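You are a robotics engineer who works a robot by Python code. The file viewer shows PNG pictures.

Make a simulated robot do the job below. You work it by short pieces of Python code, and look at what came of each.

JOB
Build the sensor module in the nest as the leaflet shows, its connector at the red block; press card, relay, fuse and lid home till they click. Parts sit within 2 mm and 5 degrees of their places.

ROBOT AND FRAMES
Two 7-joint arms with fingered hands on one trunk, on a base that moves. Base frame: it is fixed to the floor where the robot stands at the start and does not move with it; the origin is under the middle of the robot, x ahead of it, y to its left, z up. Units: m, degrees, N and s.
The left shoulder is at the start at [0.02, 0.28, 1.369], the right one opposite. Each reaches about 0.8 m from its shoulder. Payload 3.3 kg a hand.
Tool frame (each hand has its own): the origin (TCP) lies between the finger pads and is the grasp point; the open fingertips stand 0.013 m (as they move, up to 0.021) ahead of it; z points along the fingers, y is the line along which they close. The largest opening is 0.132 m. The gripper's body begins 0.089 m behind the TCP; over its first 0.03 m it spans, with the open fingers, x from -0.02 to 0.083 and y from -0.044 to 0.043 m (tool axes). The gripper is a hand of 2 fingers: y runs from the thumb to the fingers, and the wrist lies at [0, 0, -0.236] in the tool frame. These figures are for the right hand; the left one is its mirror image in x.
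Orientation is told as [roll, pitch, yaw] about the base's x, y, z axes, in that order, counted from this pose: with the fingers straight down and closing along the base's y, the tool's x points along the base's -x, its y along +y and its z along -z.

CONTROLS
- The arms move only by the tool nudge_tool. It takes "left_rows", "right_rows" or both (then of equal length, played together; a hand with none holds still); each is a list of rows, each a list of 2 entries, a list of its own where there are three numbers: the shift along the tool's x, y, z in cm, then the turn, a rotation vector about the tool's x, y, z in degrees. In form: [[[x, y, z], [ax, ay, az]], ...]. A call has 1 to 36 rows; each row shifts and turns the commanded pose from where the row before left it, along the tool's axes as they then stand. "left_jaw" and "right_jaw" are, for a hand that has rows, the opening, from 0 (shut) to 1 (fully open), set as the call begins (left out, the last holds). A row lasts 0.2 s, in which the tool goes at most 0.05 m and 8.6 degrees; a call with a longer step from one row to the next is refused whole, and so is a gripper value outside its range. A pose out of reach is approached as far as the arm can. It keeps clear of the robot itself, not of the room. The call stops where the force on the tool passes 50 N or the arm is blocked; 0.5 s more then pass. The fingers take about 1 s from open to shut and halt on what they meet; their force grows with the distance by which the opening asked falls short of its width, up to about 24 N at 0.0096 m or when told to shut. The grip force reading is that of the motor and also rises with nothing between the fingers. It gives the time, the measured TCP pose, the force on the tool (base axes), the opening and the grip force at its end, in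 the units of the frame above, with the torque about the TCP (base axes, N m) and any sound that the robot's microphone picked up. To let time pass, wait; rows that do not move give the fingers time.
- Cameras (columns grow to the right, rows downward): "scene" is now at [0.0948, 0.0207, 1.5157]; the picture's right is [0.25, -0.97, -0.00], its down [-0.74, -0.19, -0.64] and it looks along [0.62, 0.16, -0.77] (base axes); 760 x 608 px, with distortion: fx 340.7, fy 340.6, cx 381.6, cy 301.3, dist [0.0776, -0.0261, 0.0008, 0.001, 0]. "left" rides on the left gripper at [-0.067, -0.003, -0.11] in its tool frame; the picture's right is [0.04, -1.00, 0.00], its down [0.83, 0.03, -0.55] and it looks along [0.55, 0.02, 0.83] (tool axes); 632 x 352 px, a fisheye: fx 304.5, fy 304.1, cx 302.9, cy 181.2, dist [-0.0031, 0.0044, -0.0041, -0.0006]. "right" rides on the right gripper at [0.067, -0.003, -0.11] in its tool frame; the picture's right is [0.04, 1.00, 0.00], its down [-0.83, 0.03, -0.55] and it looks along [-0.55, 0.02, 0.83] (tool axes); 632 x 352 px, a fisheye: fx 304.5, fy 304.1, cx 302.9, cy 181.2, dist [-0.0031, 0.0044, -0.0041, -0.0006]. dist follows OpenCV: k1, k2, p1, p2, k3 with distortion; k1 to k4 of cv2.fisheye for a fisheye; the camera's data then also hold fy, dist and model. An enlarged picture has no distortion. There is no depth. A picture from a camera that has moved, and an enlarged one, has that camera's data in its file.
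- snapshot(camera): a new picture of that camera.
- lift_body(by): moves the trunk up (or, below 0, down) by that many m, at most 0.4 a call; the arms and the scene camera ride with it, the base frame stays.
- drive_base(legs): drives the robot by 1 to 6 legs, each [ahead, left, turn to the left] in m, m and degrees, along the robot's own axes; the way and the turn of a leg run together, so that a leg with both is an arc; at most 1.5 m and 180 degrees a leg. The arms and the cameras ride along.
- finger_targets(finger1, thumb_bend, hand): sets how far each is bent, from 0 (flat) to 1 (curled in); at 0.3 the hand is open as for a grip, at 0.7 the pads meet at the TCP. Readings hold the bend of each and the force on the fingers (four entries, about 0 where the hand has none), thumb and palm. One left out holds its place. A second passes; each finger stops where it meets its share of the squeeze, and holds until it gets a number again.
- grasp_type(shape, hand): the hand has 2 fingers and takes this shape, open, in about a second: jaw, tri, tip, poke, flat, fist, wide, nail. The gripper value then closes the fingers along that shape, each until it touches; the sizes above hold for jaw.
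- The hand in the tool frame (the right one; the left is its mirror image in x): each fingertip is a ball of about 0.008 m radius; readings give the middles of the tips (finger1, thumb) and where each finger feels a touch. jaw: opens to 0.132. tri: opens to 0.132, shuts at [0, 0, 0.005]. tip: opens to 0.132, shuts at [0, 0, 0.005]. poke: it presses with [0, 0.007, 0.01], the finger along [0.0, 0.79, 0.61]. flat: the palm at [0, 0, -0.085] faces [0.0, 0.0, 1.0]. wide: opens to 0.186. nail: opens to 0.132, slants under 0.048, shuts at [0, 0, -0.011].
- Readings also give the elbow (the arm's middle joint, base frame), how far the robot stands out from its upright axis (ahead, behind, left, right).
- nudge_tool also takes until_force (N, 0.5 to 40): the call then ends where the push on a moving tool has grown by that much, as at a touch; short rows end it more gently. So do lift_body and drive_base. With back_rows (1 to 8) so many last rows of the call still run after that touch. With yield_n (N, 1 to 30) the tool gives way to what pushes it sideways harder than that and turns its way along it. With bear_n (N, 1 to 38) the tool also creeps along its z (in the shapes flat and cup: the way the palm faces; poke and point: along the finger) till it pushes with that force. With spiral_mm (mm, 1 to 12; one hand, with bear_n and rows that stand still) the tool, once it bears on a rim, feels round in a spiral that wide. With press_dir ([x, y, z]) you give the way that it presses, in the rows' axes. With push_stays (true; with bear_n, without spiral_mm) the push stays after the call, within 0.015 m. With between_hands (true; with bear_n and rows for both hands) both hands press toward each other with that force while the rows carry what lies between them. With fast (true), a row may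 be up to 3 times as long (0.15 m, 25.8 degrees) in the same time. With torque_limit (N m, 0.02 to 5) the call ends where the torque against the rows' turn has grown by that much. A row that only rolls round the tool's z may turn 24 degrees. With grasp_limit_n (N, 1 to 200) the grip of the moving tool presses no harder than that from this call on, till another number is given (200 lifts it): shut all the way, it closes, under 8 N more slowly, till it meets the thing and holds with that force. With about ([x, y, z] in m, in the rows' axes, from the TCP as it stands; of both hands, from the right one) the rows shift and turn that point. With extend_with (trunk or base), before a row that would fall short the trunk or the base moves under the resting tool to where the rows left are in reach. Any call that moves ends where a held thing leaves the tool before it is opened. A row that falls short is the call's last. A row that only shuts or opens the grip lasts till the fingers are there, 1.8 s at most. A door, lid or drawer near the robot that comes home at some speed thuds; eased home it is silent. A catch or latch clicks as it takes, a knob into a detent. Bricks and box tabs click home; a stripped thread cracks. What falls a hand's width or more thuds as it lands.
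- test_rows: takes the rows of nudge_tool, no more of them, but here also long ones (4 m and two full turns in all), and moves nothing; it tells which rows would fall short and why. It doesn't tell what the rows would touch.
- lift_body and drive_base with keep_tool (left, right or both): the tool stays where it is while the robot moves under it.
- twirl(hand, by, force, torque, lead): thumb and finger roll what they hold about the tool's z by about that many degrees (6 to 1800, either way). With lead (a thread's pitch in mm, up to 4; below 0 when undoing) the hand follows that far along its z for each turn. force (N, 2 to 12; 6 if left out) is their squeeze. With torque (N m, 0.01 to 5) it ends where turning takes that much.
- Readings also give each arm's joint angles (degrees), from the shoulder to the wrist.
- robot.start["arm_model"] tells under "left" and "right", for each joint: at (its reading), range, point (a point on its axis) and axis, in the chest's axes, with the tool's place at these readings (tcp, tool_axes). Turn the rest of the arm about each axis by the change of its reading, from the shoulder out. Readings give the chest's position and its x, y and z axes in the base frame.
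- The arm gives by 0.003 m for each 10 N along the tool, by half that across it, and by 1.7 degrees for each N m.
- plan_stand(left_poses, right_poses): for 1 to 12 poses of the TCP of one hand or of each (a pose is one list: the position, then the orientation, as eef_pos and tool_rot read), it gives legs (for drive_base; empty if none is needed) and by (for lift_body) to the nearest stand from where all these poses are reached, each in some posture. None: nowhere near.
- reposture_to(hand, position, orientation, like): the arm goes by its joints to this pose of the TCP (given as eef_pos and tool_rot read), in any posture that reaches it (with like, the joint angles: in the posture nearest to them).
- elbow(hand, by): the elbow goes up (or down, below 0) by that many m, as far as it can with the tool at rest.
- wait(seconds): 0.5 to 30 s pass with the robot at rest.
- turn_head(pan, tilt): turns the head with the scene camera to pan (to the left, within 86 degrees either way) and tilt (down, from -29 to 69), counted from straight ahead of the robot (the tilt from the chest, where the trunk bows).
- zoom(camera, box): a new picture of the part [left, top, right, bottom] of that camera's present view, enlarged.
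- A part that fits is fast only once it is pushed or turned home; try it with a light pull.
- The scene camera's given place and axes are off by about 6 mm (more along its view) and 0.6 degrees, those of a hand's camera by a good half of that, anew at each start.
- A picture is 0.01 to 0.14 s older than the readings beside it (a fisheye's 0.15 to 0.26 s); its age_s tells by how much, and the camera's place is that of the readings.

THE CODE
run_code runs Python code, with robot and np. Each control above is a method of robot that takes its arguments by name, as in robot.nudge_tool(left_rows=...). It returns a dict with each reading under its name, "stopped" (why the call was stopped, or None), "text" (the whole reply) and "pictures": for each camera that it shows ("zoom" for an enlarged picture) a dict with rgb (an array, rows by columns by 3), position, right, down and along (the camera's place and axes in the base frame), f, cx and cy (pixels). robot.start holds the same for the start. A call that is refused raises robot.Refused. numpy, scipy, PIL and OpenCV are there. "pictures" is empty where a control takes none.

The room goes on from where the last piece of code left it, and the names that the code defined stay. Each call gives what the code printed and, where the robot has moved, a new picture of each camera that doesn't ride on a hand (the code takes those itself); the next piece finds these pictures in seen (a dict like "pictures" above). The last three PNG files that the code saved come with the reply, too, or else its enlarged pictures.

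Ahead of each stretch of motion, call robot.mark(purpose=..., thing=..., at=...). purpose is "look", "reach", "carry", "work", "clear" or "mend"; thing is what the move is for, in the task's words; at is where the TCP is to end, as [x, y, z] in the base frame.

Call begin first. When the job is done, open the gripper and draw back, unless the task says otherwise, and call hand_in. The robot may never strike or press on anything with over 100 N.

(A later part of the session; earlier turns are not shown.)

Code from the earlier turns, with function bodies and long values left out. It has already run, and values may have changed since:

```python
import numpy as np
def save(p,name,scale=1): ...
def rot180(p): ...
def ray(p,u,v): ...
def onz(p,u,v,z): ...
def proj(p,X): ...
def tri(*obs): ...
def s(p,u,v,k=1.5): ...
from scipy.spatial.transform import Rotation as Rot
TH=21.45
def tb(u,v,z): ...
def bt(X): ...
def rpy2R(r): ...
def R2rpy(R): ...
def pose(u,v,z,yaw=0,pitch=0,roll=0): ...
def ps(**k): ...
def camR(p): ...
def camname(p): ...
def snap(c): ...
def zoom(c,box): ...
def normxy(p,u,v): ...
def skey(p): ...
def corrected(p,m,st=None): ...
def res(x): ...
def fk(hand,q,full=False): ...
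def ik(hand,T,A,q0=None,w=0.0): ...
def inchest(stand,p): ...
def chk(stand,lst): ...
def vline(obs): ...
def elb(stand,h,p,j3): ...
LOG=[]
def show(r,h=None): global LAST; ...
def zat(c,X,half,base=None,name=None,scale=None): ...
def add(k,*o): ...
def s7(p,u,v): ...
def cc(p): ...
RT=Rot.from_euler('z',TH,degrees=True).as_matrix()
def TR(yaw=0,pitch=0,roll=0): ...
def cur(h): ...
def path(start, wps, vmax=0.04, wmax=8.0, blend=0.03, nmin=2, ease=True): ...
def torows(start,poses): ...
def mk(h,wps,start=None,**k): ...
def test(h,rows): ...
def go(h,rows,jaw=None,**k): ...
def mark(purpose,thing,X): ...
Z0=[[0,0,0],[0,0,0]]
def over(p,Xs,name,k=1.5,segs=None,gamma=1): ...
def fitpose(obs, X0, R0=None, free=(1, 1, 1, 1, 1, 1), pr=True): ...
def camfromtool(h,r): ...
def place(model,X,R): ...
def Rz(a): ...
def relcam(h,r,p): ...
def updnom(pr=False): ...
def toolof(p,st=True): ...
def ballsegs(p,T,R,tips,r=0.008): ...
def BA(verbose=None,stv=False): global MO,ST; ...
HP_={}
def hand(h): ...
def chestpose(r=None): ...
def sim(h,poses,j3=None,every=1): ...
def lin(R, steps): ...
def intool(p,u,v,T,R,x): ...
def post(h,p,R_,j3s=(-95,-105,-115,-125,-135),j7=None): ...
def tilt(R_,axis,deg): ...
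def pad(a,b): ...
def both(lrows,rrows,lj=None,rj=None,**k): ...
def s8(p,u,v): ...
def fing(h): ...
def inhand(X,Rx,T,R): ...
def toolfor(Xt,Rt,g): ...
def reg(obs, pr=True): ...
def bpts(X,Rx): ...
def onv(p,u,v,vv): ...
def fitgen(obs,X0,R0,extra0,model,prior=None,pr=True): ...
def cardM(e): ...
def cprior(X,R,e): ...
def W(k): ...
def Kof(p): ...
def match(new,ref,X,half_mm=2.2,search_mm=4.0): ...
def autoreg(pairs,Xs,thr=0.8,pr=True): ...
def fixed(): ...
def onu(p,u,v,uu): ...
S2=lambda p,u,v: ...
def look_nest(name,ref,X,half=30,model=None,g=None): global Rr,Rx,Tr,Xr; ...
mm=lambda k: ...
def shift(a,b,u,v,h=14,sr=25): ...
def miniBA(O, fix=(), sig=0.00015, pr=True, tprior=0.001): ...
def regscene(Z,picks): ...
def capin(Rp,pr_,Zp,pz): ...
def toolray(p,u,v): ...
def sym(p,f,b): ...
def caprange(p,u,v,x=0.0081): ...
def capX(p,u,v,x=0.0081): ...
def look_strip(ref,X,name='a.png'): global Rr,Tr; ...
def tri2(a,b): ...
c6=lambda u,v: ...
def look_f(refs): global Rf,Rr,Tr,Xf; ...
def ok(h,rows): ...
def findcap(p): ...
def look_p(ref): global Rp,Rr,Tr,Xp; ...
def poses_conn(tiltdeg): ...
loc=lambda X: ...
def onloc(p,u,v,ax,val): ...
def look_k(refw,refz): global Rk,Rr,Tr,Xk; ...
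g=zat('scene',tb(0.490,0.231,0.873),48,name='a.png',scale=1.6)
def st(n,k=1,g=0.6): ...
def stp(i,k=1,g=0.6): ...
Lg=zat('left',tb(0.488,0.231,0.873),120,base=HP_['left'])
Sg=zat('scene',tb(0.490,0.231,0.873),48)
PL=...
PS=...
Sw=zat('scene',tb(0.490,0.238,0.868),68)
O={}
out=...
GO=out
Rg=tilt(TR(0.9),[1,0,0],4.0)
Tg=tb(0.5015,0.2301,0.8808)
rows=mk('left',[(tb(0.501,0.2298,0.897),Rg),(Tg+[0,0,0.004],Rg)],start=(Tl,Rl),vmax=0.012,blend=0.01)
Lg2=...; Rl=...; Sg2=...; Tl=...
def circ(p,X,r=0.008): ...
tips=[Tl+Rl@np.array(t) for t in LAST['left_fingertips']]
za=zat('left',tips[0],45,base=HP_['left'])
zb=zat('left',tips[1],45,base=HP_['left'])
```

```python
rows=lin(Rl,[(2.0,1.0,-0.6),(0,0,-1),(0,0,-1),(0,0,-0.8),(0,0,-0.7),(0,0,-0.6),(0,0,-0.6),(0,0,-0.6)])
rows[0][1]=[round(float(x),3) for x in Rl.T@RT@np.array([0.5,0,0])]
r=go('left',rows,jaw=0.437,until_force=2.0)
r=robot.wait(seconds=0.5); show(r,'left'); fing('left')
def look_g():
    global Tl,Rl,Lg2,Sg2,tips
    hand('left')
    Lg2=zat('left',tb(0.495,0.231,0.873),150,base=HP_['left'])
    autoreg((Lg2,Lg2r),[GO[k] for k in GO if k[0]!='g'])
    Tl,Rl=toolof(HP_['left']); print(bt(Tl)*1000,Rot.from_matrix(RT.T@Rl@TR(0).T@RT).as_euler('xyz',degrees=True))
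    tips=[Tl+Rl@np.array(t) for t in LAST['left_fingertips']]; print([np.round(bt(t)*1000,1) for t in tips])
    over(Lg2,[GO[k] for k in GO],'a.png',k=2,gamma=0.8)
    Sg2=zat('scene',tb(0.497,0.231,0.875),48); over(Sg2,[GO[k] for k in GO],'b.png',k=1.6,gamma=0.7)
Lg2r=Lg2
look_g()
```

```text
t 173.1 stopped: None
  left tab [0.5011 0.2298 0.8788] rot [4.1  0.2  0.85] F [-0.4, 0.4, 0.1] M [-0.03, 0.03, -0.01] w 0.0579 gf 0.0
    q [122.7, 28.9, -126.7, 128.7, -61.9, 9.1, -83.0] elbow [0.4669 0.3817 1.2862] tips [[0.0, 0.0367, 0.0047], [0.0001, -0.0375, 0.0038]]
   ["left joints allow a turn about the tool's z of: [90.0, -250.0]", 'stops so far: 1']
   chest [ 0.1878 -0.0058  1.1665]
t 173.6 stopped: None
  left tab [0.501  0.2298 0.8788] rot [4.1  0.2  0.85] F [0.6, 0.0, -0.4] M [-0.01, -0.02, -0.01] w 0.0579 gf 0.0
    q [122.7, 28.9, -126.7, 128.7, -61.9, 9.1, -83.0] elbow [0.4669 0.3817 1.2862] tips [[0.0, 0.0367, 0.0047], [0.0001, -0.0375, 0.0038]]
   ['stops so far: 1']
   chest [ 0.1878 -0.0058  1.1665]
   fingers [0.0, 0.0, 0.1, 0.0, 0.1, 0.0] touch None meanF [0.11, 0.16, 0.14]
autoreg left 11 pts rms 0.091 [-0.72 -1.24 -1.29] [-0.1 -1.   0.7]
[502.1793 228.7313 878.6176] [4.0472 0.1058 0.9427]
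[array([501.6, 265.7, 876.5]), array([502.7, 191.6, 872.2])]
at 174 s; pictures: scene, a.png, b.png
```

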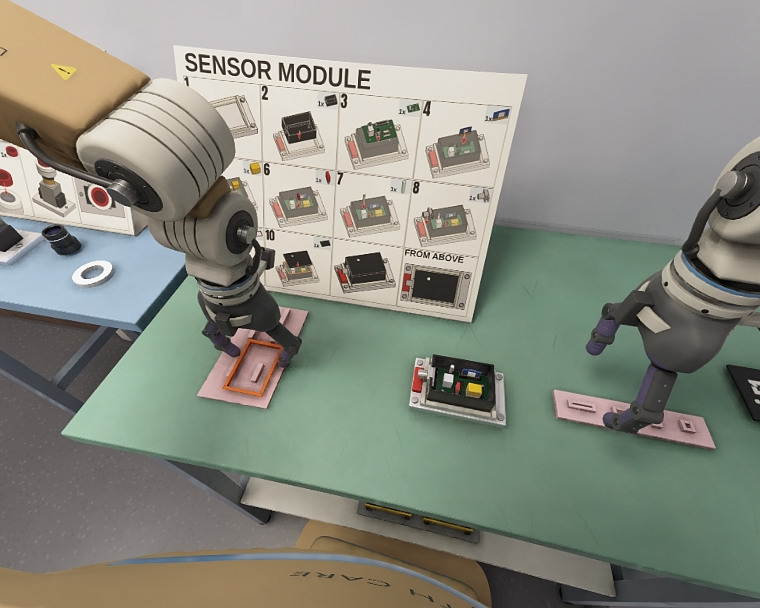

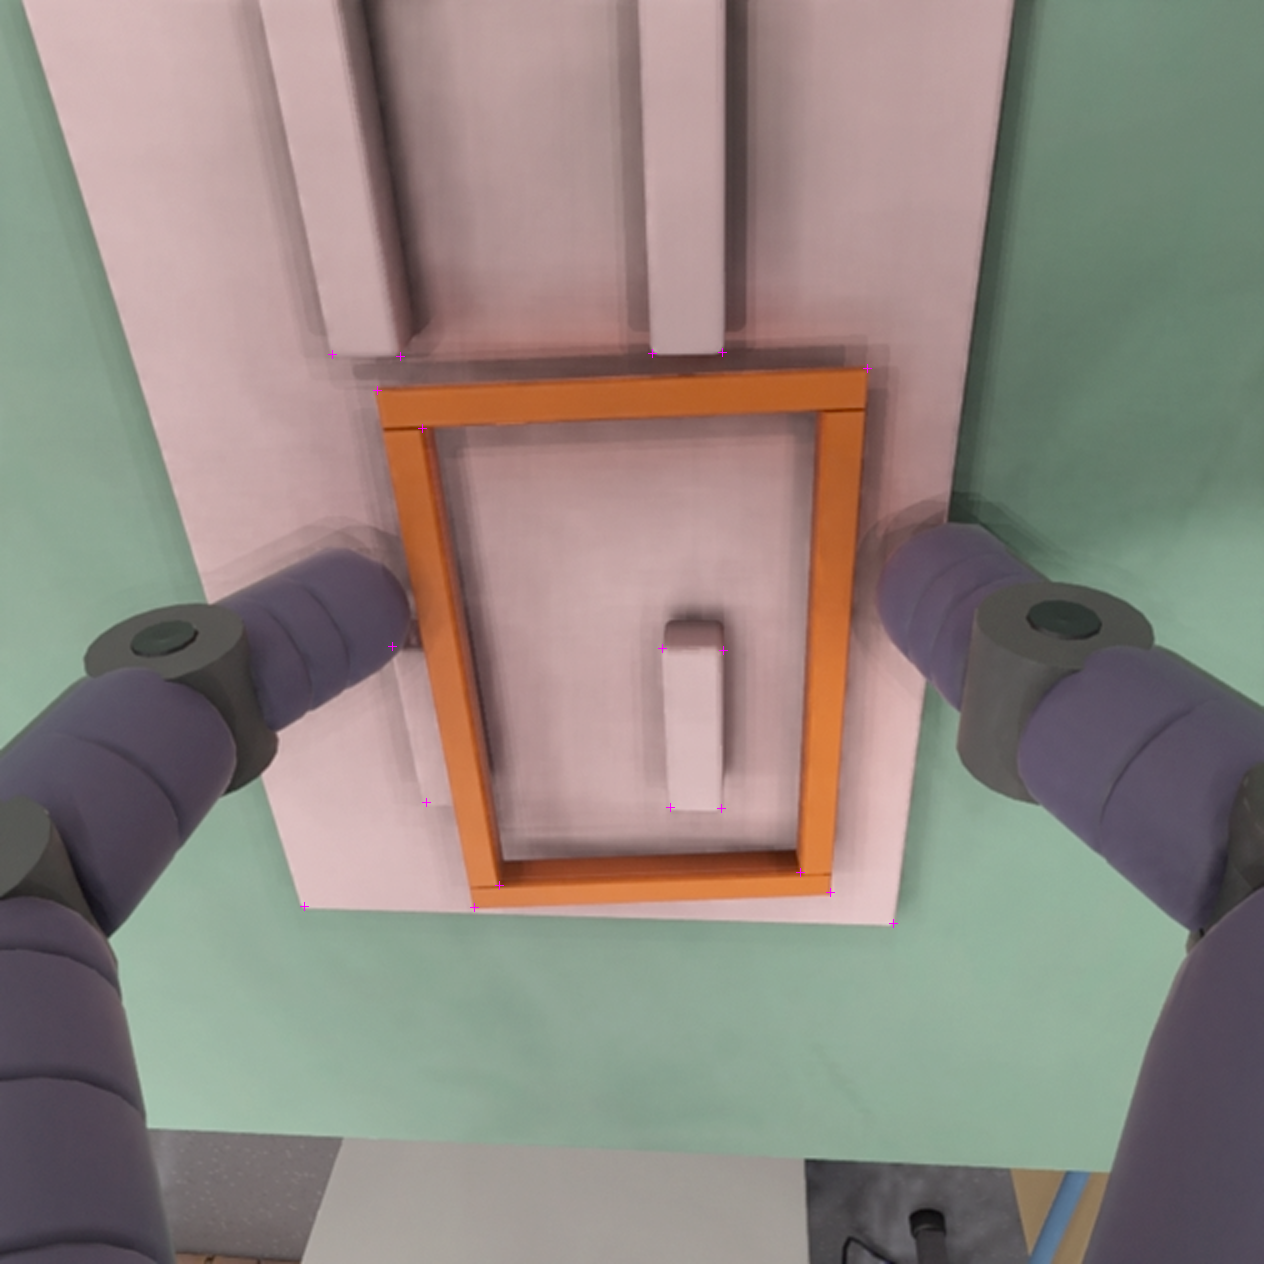

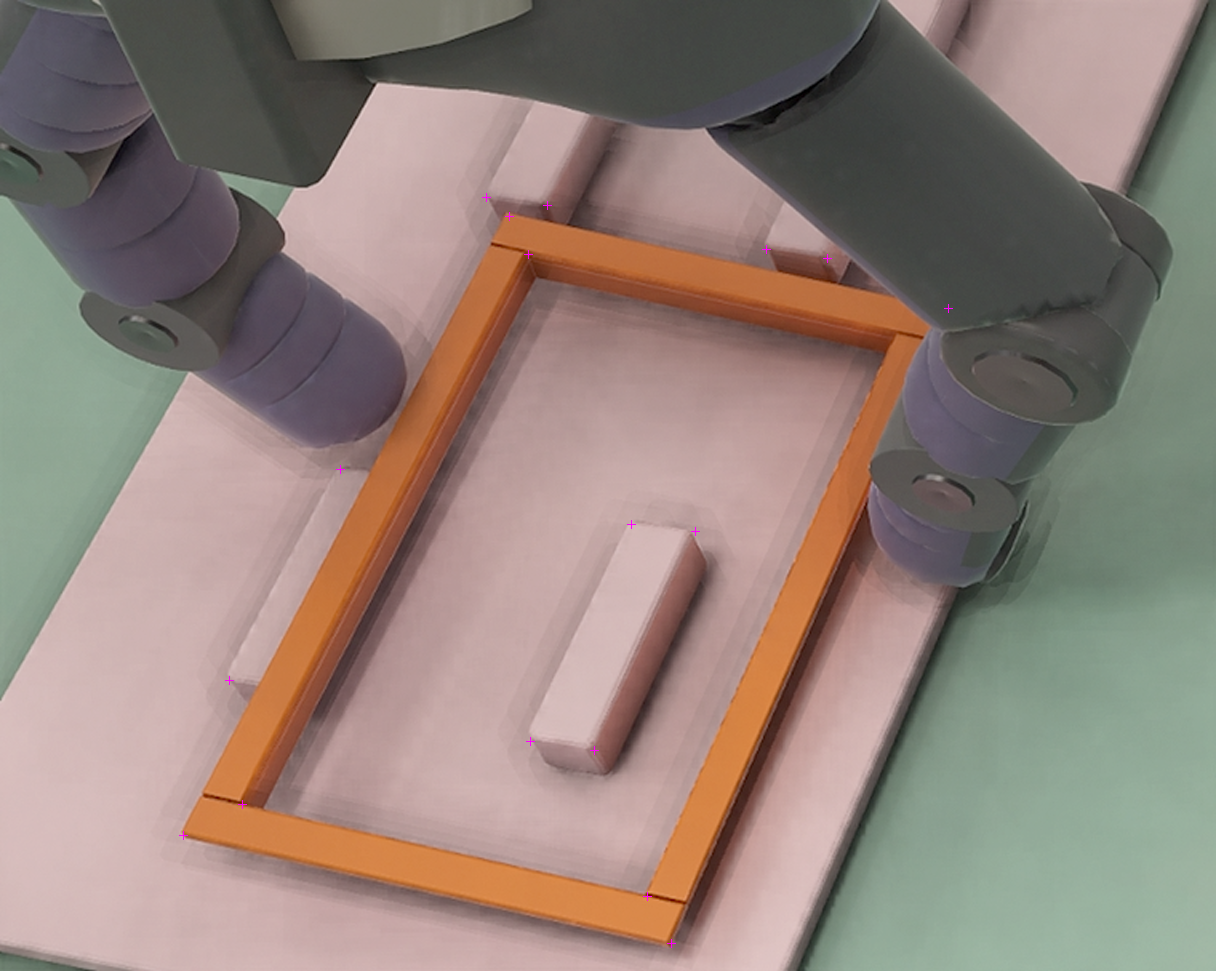

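```python
autoreg((Sg2,Sg),[GO[k] for k in GO])
def knuckle(o1,o2,R,hw=0.0081):
    # o1: hand camera pick, o2: pick of the opposite cap
    (a,da),(b,db)=ray(cc(o1[0]),*o1[1:]),ray(cc(o2[0]),*o2[1:]); x=R[:,0]*np.sign(R[:,0]@(a-b))
    a=a-hw*x; b=b+hw*x
    A=sum(np.eye(3)-np.outer(d,d) for d in (da,db)); B=sum((np.eye(3)-np.outer(d,d))@o for o,d in ((a,da),(b,db)))
    K=np.linalg.solve(A,B); return K,np.linalg.norm((np.eye(3)-np.outer(da,da))@(K-a))*1000
for nm,(p1,p2),t in zip(('finger','thumb'),(((163,636),(149,331)),((1064,620),(943,493))),tips):
    K,e=knuckle(S2(Lg2,*p1),s(Sg2,*p2,k=1.6),Rl); print(nm,bt(K)*1000,e,'tool',Rl.T@(K-Tl)*1000,'to tip',Rl.T@(t-K)*1000,np.linalg.norm(t-K)*1000)
zb=zat('left',tips[1],45,base=HP_['left']); over(zb,[tips[1]],'b.png',k=1.6,gamma=0.6,segs=[circ(zb,tips[1])])
zs=zat('scene',tips[1],14); over(zs,[tips[1]],'a.png',k=1.5,gamma=0.6,segs=[circ(zs,tips[1])])
zr=zat('right',tips[1],20); over(zr,[tips[1]],'c.png',k=1.5,gamma=0.6)
```

```text
autoreg scene 15 pts rms 0.107 [ 0.16  0.18 -0.29] [-0.4  0.2 -0.2]
finger [502.0461 277.5923 896.9603] 0.05716637879820582 tool [ -0.6368  50.0295 -14.8499] to tip [  0.6368 -13.3295  19.5499] 23.67022250613146
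thumb [503.1129 184.2818 893.1603] 0.5044067974470525 tool [ -0.1753 -43.3215 -17.6446] to tip [ 0.2753  5.8215 21.4446] 22.22243529497158
at 174 s; pictures: b.png, a.png, c.png
```

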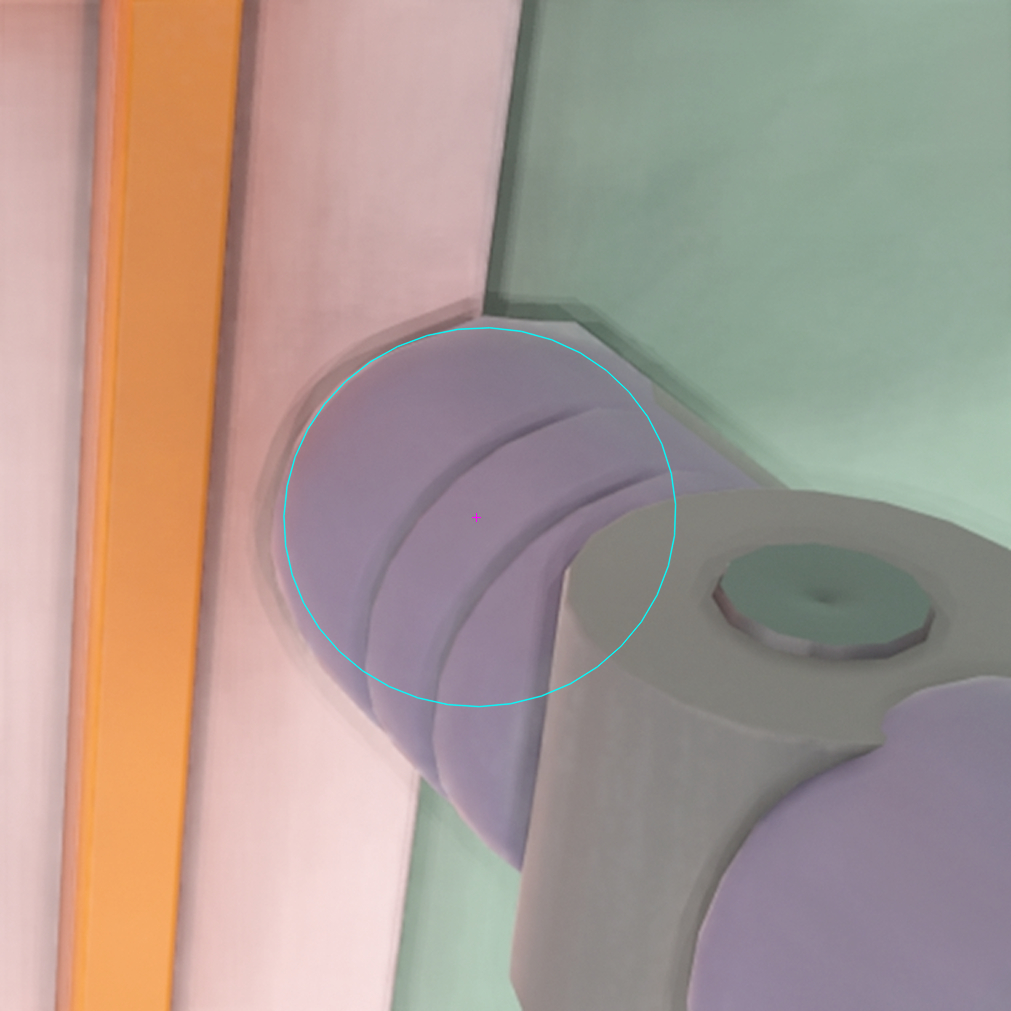

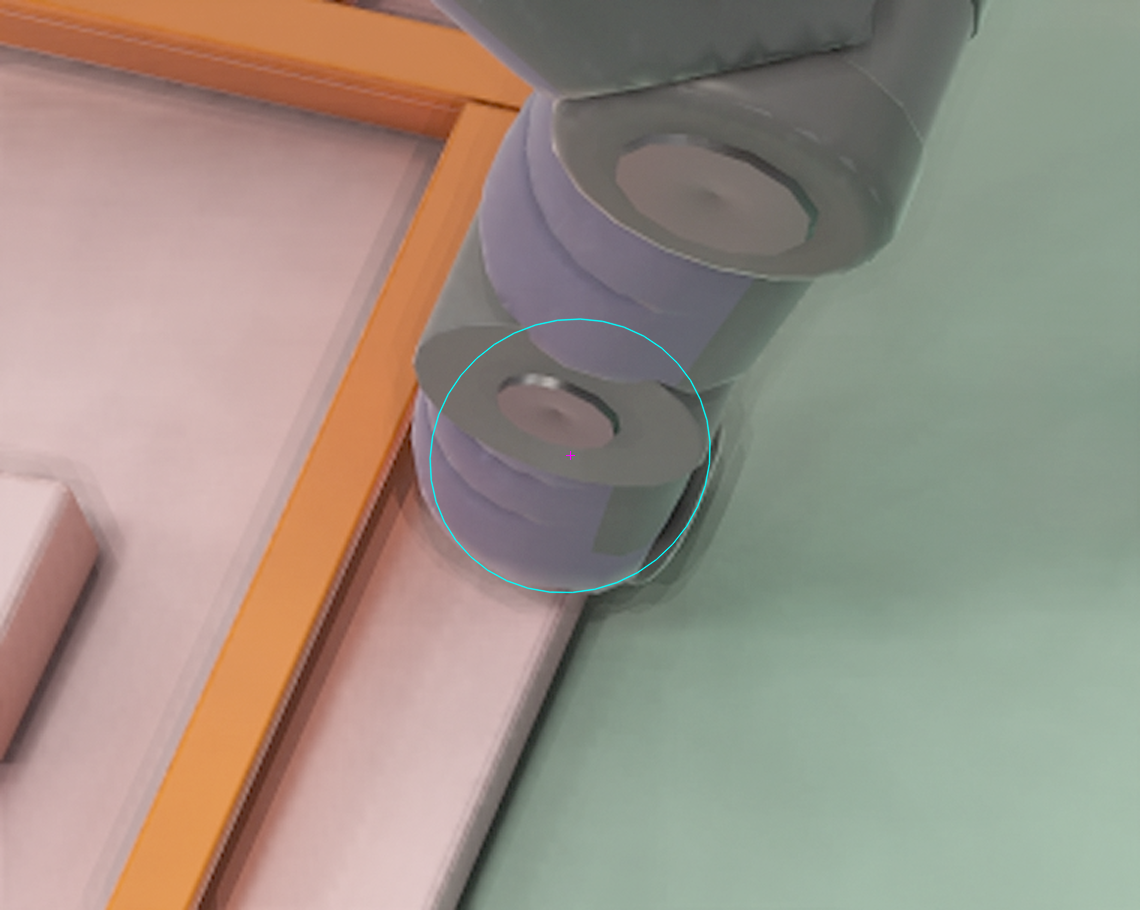

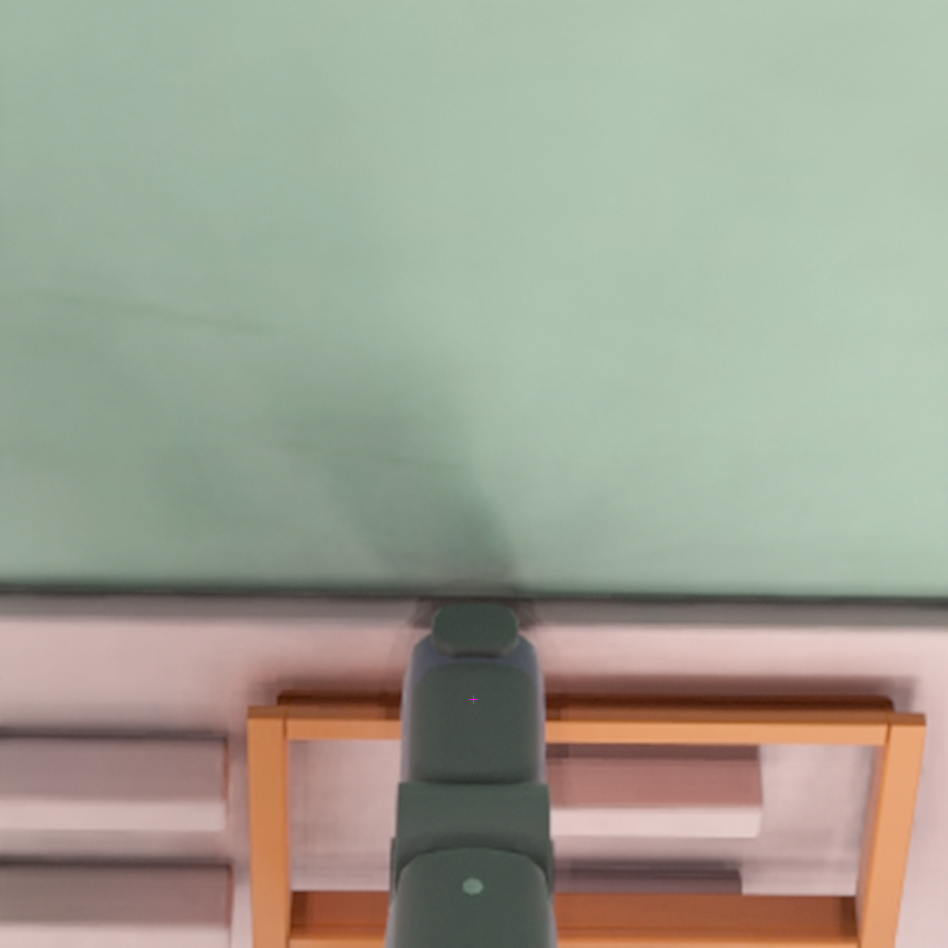

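```python
mark('reach','gasket',tb(0.5020,0.2298,0.8788))
r=go('left',lin(Rl,[(0,1.0,0.2)])+[Z0]*3,jaw=0.0,grasp_limit_n=4)
r=robot.wait(seconds=0.5); show(r,'left'); fing('left')
look_g()
```

```text
t 174.7 stopped: None
  left tab [0.5011 0.2303 0.8789] rot [4.   0.2  0.85] F [1.3, -1.5, 1.2] M [0.0, -0.03, 0.0] w 0.0508 gf 4.4
    q [122.7, 29.1, -126.8, 128.8, -61.9, 9.0, -83.2] elbow [0.4591 0.3808 1.2879] tips [[0.0002, 0.031, 0.0053], [0.0008, -0.0353, 0.0054]]
   ["left joints allow a turn about the tool's z of: [90.0, -250.0]", 'stops so far: 1']
   chest [ 0.1877 -0.0063  1.1665]
t 175.2 stopped: None
  left tab [0.501  0.2303 0.8789] rot [4.   0.2  0.85] F [1.5, -2.3, 1.1] M [-0.03, -0.01, -0.01] w 0.0508 gf 4.2
    q [122.7, 29.1, -126.8, 128.8, -61.9, 9.0, -83.2] elbow [0.4591 0.3808 1.2879] tips [[0.0002, 0.031, 0.0053], [0.0003, -0.0355, 0.0047]]
   ['stops so far: 1']
   chest [ 0.1877 -0.0062  1.1665]
   fingers [2.3, 0.1, 0.0, 0.0, 4.7, 0.0] touch [[0.0001, 0.0265, 0.0079], [-0.0009, -0.0354, 0.011]] meanF [1.11, -1.79, 0.96]
autoreg left 11 pts rms 0.119 [-0.62 -1.25 -1.24] [-0.2 -1.1  0.4]
[502.1968 229.2832 878.659 ] [4.0143 0.1015 0.9   ]
[array([501.5, 260.6, 875.5]), array([502.4, 194.2, 871.5])]
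at 175 s; pictures: scene, a.png, b.png
```

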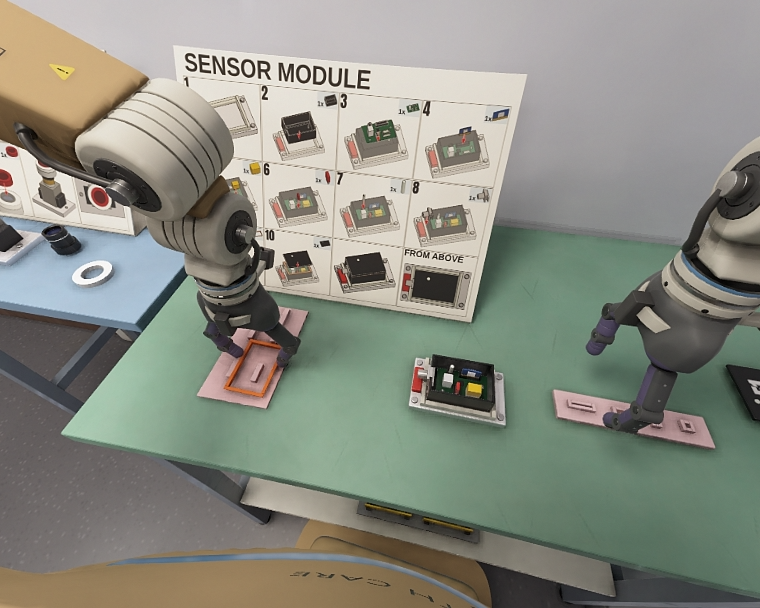

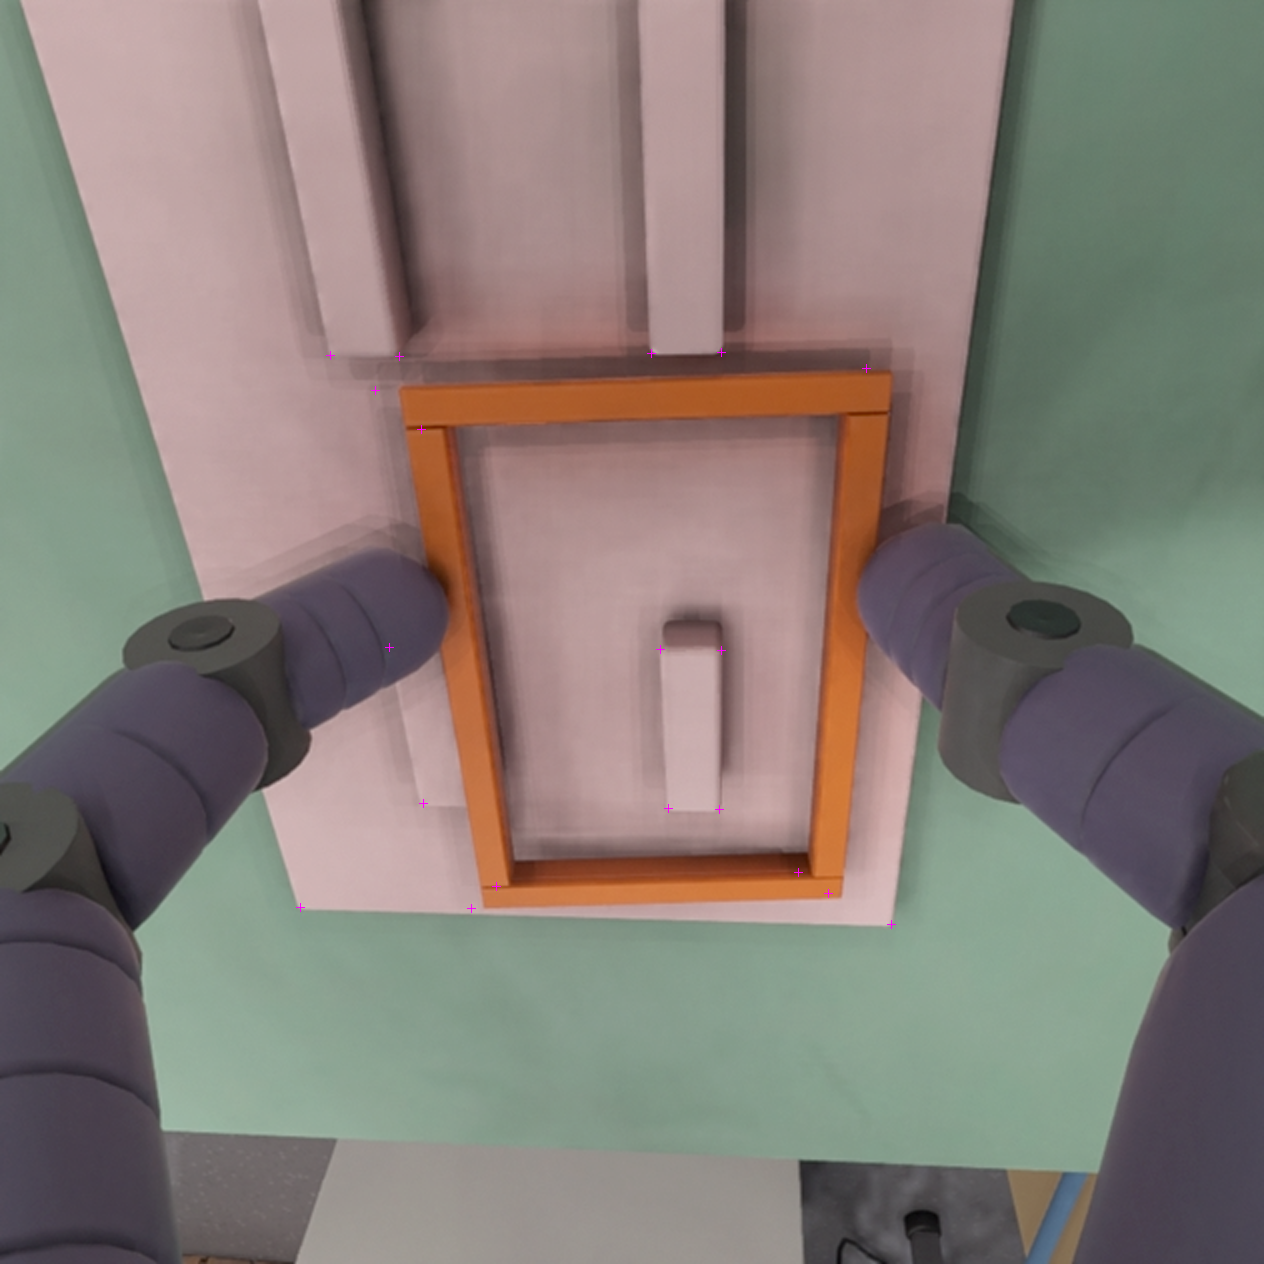

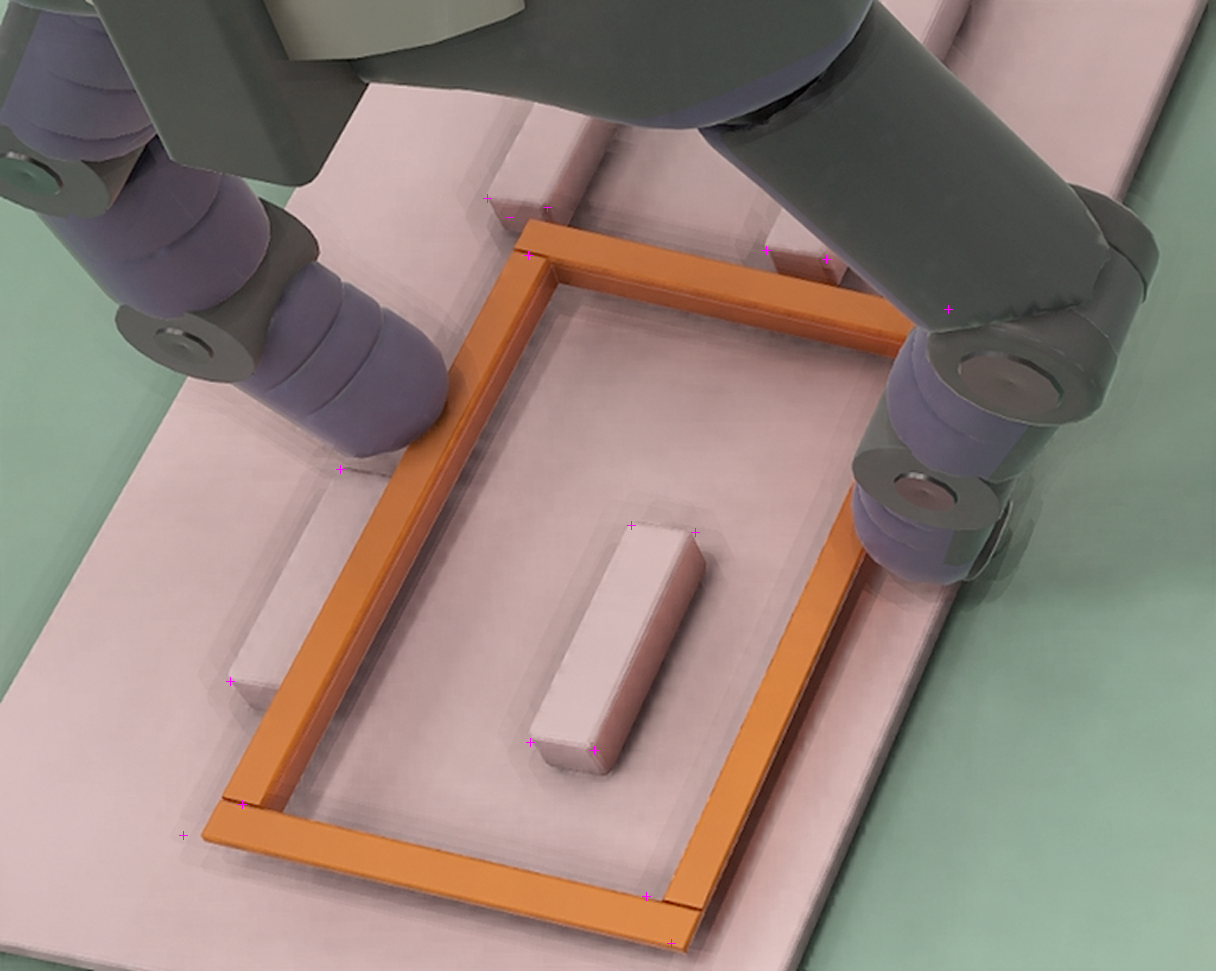

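```python
mark('carry','gasket',tb(0.513,-0.046,0.93))
r=go('left',lin(Rl,[(0,0,1),(0,0,2),(0,0,3),(0,0,4),(0,0,3)])+[Z0]*2); fing('left')
look_g()
```

```text
t 176.7 stopped: stopped in row 6 (left hand): the held thing left the tool; the commanded pose is now the measured one
  left tab [0.5018 0.2308 0.8867] rot [4.1  0.2  0.85] F [0.1, 0.7, -0.8] M [-0.02, 0.0, 0.02] w 0.0258 gf 0.1
    q [123.8, 29.5, -126.2, 129.2, -62.5, 10.3, -83.0] elbow [0.4622 0.3837 1.2921] tips [[-0.0007, 0.0211, 0.0051], [0.0001, -0.0224, 0.0054]]
   ["left joints allow a turn about the tool's z of: [90.0, -250.0]", 'stops so far: 1', 'stopped in row 6 (left hand): the held thing left the tool; the commanded pose is now the measured one']
   chest [ 0.1878 -0.0058  1.1665]
   fingers [0.0, 0.0, 0.0, 0.0, 0.1, 0.0] touch None meanF None
autoreg left 11 pts rms 0.139 [-0.73 -0.12 -1.53] [-0.4 -0.8 -0.8]
[502.2764 230.4868 887.1033] [4.1115 0.175  0.9495]
[array([502.6, 251.9, 883.5]), array([502.5, 208.5, 880.1])]
at 177 s; pictures: scene, a.png, b.png
```

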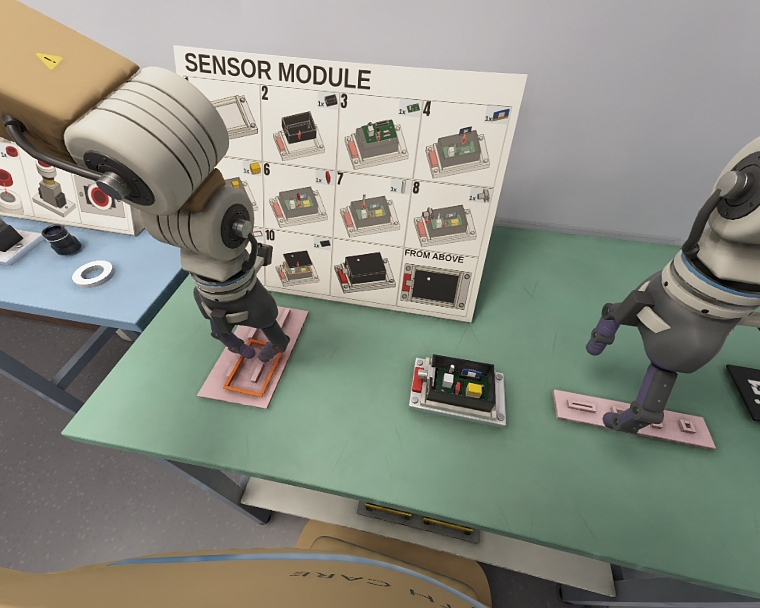

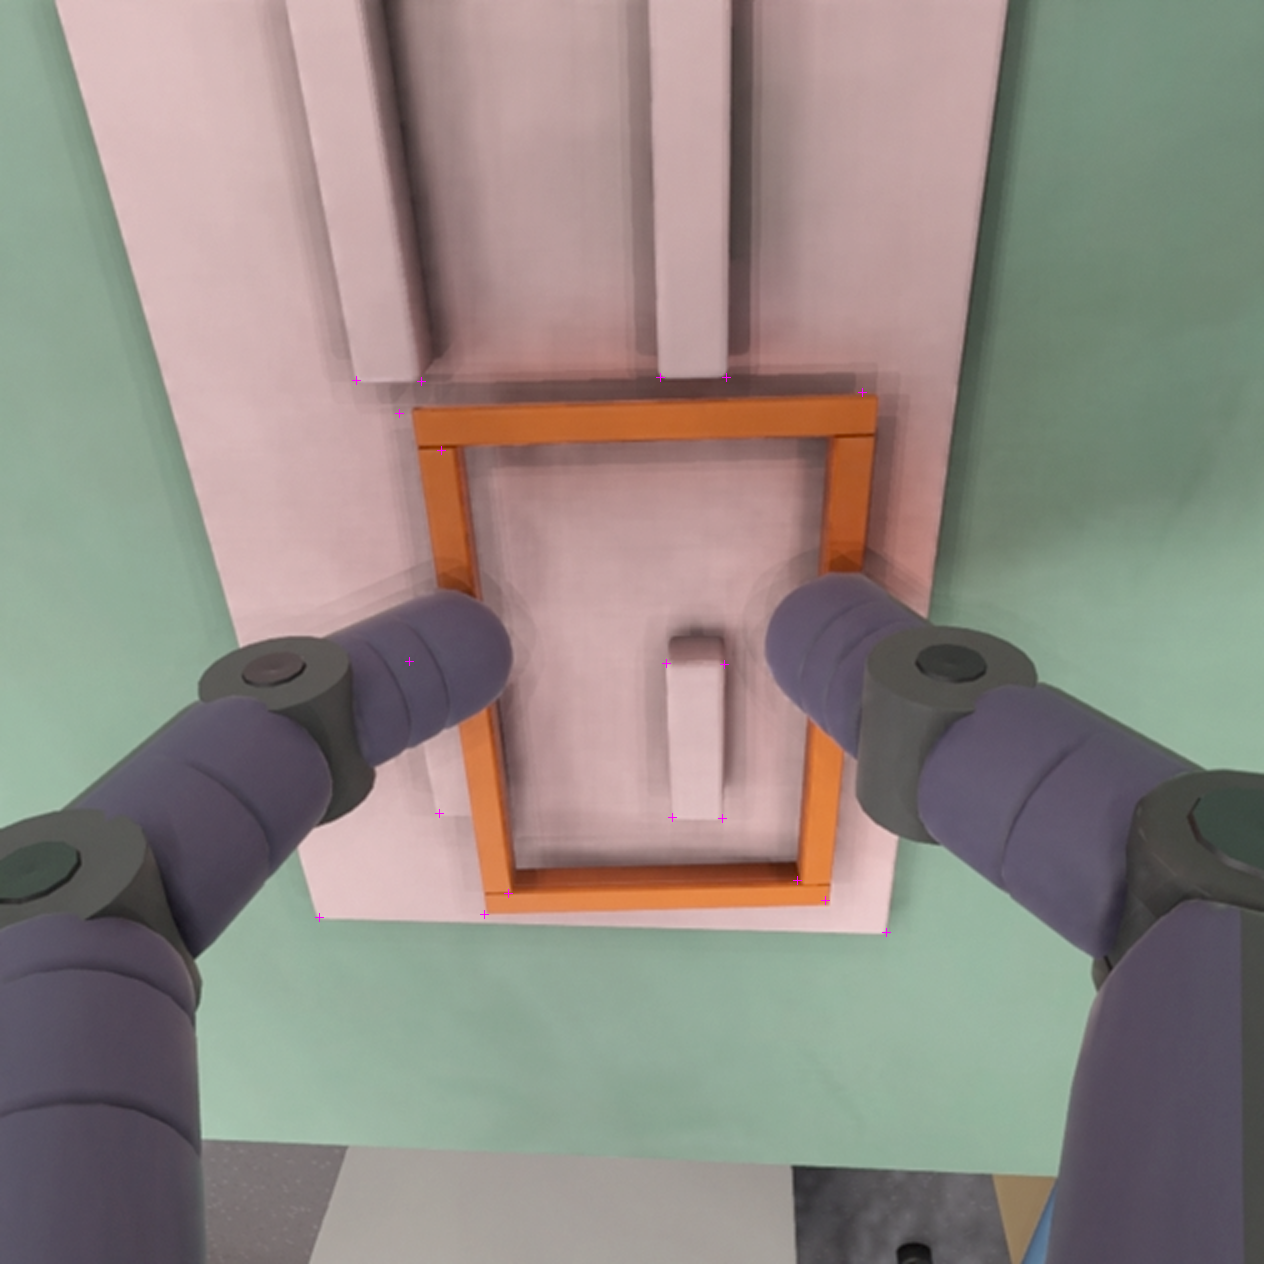

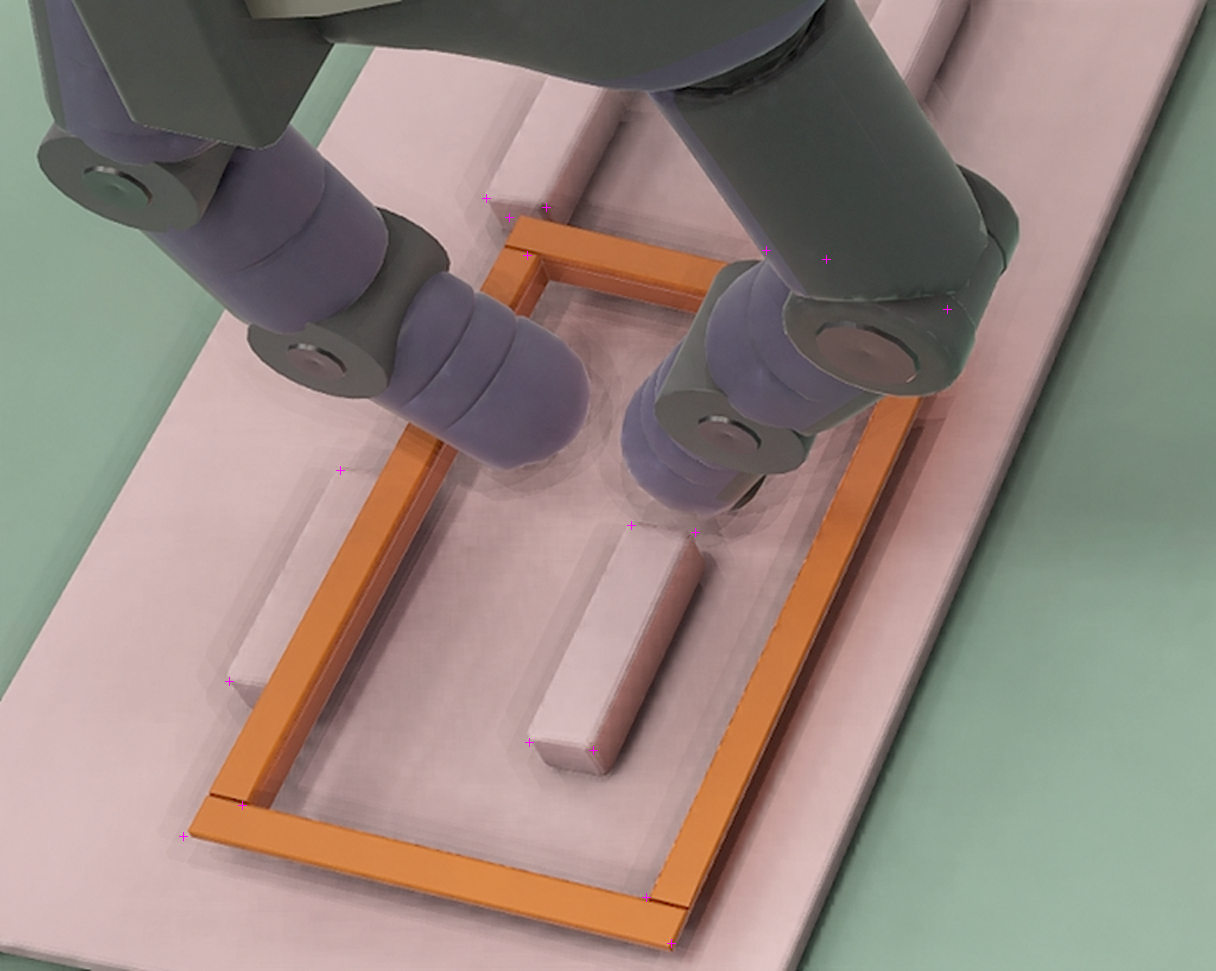

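```python
r_=LAST
autoreg((Sg2,Sg),[GO[k] for k in GO if k[0]!='g'])
GM={'BL':(41,27.35,0),'BR':(41,-27.35,0),'FR':(-41,-27.35,0),'FL':(-41,27.35,0)}
obs=[(GM['BL'],)+S2(Lg2,413,409),(GM['BR'],)+S2(Lg2,877,395),(GM['FR'],)+S2(Lg2,829,903),(GM['FL'],)+S2(Lg2,487,913),
     (GM['BL'],)+s(Sg2,521,216,k=1.6),(GM['FR'],)+s(Sg2,674,945,k=1.6),(GM['FL'],)+s(Sg2,189,832,k=1.6)]
Xg,Rgs=fitpose(obs,tb(0.4887,0.229,0.873))
for m in ((41,16.5,0),(-41,20.5,0)): print(bt(Xg+Rgs@np.array(m)/1000)*1000)
Rg=tilt(tilt(TR(88.0),[0,1,0],0.5),[1,0,0],2)
mid=tb(0.4887,0.2475,0.8741); Tg=mid-Rg@np.array([0,-0.0004,0.0048]); print(bt(Tg)*1000, [bt(Tg+Rg@np.array(t))*1000 for t in ([0,0.052,0.005],[0,-0.0525,0.0046])])
Rm=Rot.from_matrix([Rl,Rg]).mean([0.8,0.2]).as_matrix(); Rm2=Rot.from_matrix([Rl,Rg]).mean([0.05,0.95]).as_matrix()
rows=mk('left',[(tb(0.499,0.234,0.900),Rm),(Tg+[0,0,0.021],Rm2),(Tg+[0,0,0.007],Rg)],start=(Tl,Rl),vmax=0.012,wmax=8.3,blend=0.006)
ok('left',rows)
# check of the later place pose
Rp=tilt(TR(-2),[0,1,0],3)
print(robot.test_rows(left_rows=torows(cur('left'),[(Tg+[0,0,0.02],Rg),(Tg,Rg),(Tg+[0,0,0.05],Rg),(tb(0.52,0.08,0.945),TR(45)),(tb(0.531,-0.058,0.935),Rp),(tb(0.531,-0.058,0.912),Rp)]))['text'][:500])
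```

```text
autoreg scene 5 pts rms 0.149 [ 0.16  0.07 -0.3 ] [-0.3  0.3 -0.3]
pose tab [488.7 228.8 872.8] rpy [4.63 0.29 0.23] res [0.06 0.11 0.06 0.26 0.17 0.2  0.09]
[529.6608 245.3822 873.9248]
[447.6482 249.0412 874.6621]
[488.3421 247.3463 878.9009] [array([436.3322, 249.3187, 874.4207]), array([540.768 , 245.6917, 873.7823])]
16 rows: every row is in reach
left hand would fall short: row 5, 6 (row 5: the arm would meet the robot's body; short by 0.036 m and 12.0 degrees; the last pose is in reach with the trunk moved by -0.3 m; with extend_with the robot looks for a place from which the rows are in reach)
left fingertips at the last pose, as now bent (base frame): [[0.511, 0.15, 0.907], [0.518, 0.131, 0.907]]
at 177 s; pictures: scene
```

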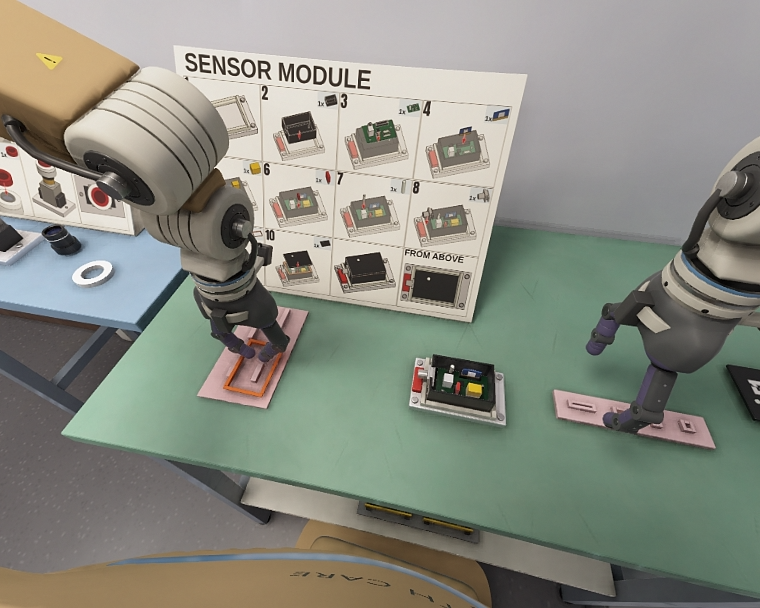

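```python
for r_ in LOG:
    if 38<r_['time_s']<62: print(r_['time_s'],np.round(bt(r_['left_eef_pos'])*1000),np.round(np.array(r_['left_tool_rot'])-[0,0,TH],1),r_['left_joint angles'],np.round(bt(r_['left_elbow']),3))
def tst(h,wps,**k):
    st=cur(h); poses=[st]
    for p_,R_ in wps:
        poses.append((p_,R_))
    t=robot.test_rows(**{h+'_rows':torows(st,poses[1:])})['text'].split('\n')[0]; return t[:260]
for yaw in (0,180):
  for pit in (0,-4,4):
    for z_ in (0.93,0.913):
        u_=0.531 if yaw==0 else 0.495
        Rp=tilt(TR(yaw-2),[0,1,0],pit)
        print(yaw,pit,z_,tst('left',[(Tg+[0,0,0.02],Rg),(Tg+[0,0,0.05],Rg),(tb(0.52,0.15,0.93),TR(90+(yaw-90)*.33)),(tb(0.52,0.05,0.93),TR(90+(yaw-90)*.66)),(tb(u_,-0.02,z_),Rp),(tb(u_,-0.058,z_),Rp)]))
```

```text
38.8 [567. 261. 894.] [  -0.3   -0.1 -180. ] [118.5, 38.2, -120.3, 111.8, -70.4, 14.1, 73.7] [0.452 0.42  1.258]
43.6 [513. -38. 934.] [   0.2   -0.4 -179.4] [120.1, -13.5, -107.3, 85.6, -67.4, 29.2, 104.5] [0.461 0.164 1.288]
45.1 [514. -42. 912.] [   0.9   -0.5 -178.8] [116.6, -13.6, -108.5, 85.9, -65.9, 25.5, 105.5] [0.467 0.166 1.268]
47.9 [512. -41. 902.] [   0.9   -0.4 -178.8] [115.3, -13.5, -108.9, 86.5, -65.5, 23.9, 105.9] [0.472 0.164 1.265]
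48.6 [512. -40. 906.] [   0.9   -0.4 -178.8] [115.8, -13.5, -108.6, 86.2, -65.9, 24.6, 105.6] [0.471 0.162 1.268]
54.8 [524. 140. 986.] [ 0.4 -0.2 90. ] [137.1, 17.8, -119.1, 116.3, -59.0, 32.6, 9.6] [0.43  0.325 1.358]
58.1 [521. -39. 924.] [-0.1 -0.1 90. ] [118.6, -14.3, -108.5, 84.1, -67.3, 27.8, 13.0] [0.463 0.162 1.281]
60.5 [516. -40. 917.] [ 0.  -0.1 90. ] [117.4, -14.6, -108.7, 84.6, -67.0, 26.5, 13.8] [0.465 0.162 1.278]
0 0 0.93 left hand would fall short: row 6 (row 6: the arm would meet the robot's body; short by 0.037 m and 0.0 degrees; the last pose is in reach with the trunk moved by -0.2 m; with extend_with the robot looks for a place from which the rows are in reach)
0 0 0.913 left hand would fall short: row 6 (row 6: the arm would meet the robot's body; short by 0.037 m and 0.0 degrees; the last pose is in reach with the trunk moved by -0.3 m; with extend_with the robot looks for a place from which the rows are in reach)
0 -4 0.93 left hand would fall short: row 6 (row 6: the arm would meet the robot's body; short by 0.035 m and 0.0 degrees; the last pose is in reach with the trunk moved by -0.3 m; with extend_with the robot looks for a place from which the rows are in reach)
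0 -4 0.913 left hand would fall short: row 6 (row 6: the arm would meet the robot's body; short by 0.035 m and 0.0 degrees; the last pose is in reach with the trunk moved by -0.3 m; with extend_with the robot looks for a place from which the rows are in reach)
0 4 0.93 left hand would fall short: row 6 (row 6: the arm would meet the robot's body; short by 0.035 m and 0.0 degrees; the last pose is in reach with the trunk moved by -0.25 m; with extend_with the robot looks for a place from which the rows are in reach)
0 4 0.913 left hand would fall short: row 6 (row 6: the arm would meet the robot's body; short by 0.037 m and 0.0 degrees; the last pose is in reach with the trunk moved by -0.3 m; with extend_with the robot looks for a place from which the rows are in reach)
180 0 0.93 left hand would fall short: row 6 (row 6: the arm would meet the robot's body; short by 0.014 m and 0.0 degrees; the last pose is in reach with the trunk moved by -0.15 m; with extend_with the robot looks for a place from which the rows are in reach)
180 0 0.913 left hand would fall short: row 6 (row 6: the arm would meet the robot's body; short by 0.014 m and 0.0 degrees; the last pose is in reach with the trunk moved by -0.15 m; with extend_with the robot looks for a place from which the rows are in reach)
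180 -4 0.93 left hand would fall short: row 6 (row 6: the arm would meet the robot's body; short by 0.017 m and 0.0 degrees; the last pose is in reach with the trunk moved by -0.15 m; with extend_with the robot looks for a place from which the rows are in reach)
180 -4 0.913 left hand would fall short: row 6 (row 6: the arm would meet the robot's body; short by 0.017 m and 0.0 degrees; the last pose is in reach with the trunk moved by -0.15 m; with extend_with the robot looks for a place from which the rows are in reach)
180 4 0.93 left hand would fall short: row 6 (row 6: the arm would meet the robot's body; short by 0.014 m and 0.0 degrees; the last pose is in reach with the trunk moved by -0.15 m; with extend_with the robot looks for a place from which the rows are in reach)
180 4 0.913 left hand would fall short: row 6 (row 6: the arm would meet the robot's body; short by 0.013 m and 0.0 degrees; the last pose is in reach with the trunk moved by -0.15 m; with extend_with the robot looks for a place from which the rows are in reach)
at 177 s; pictures: scene
```

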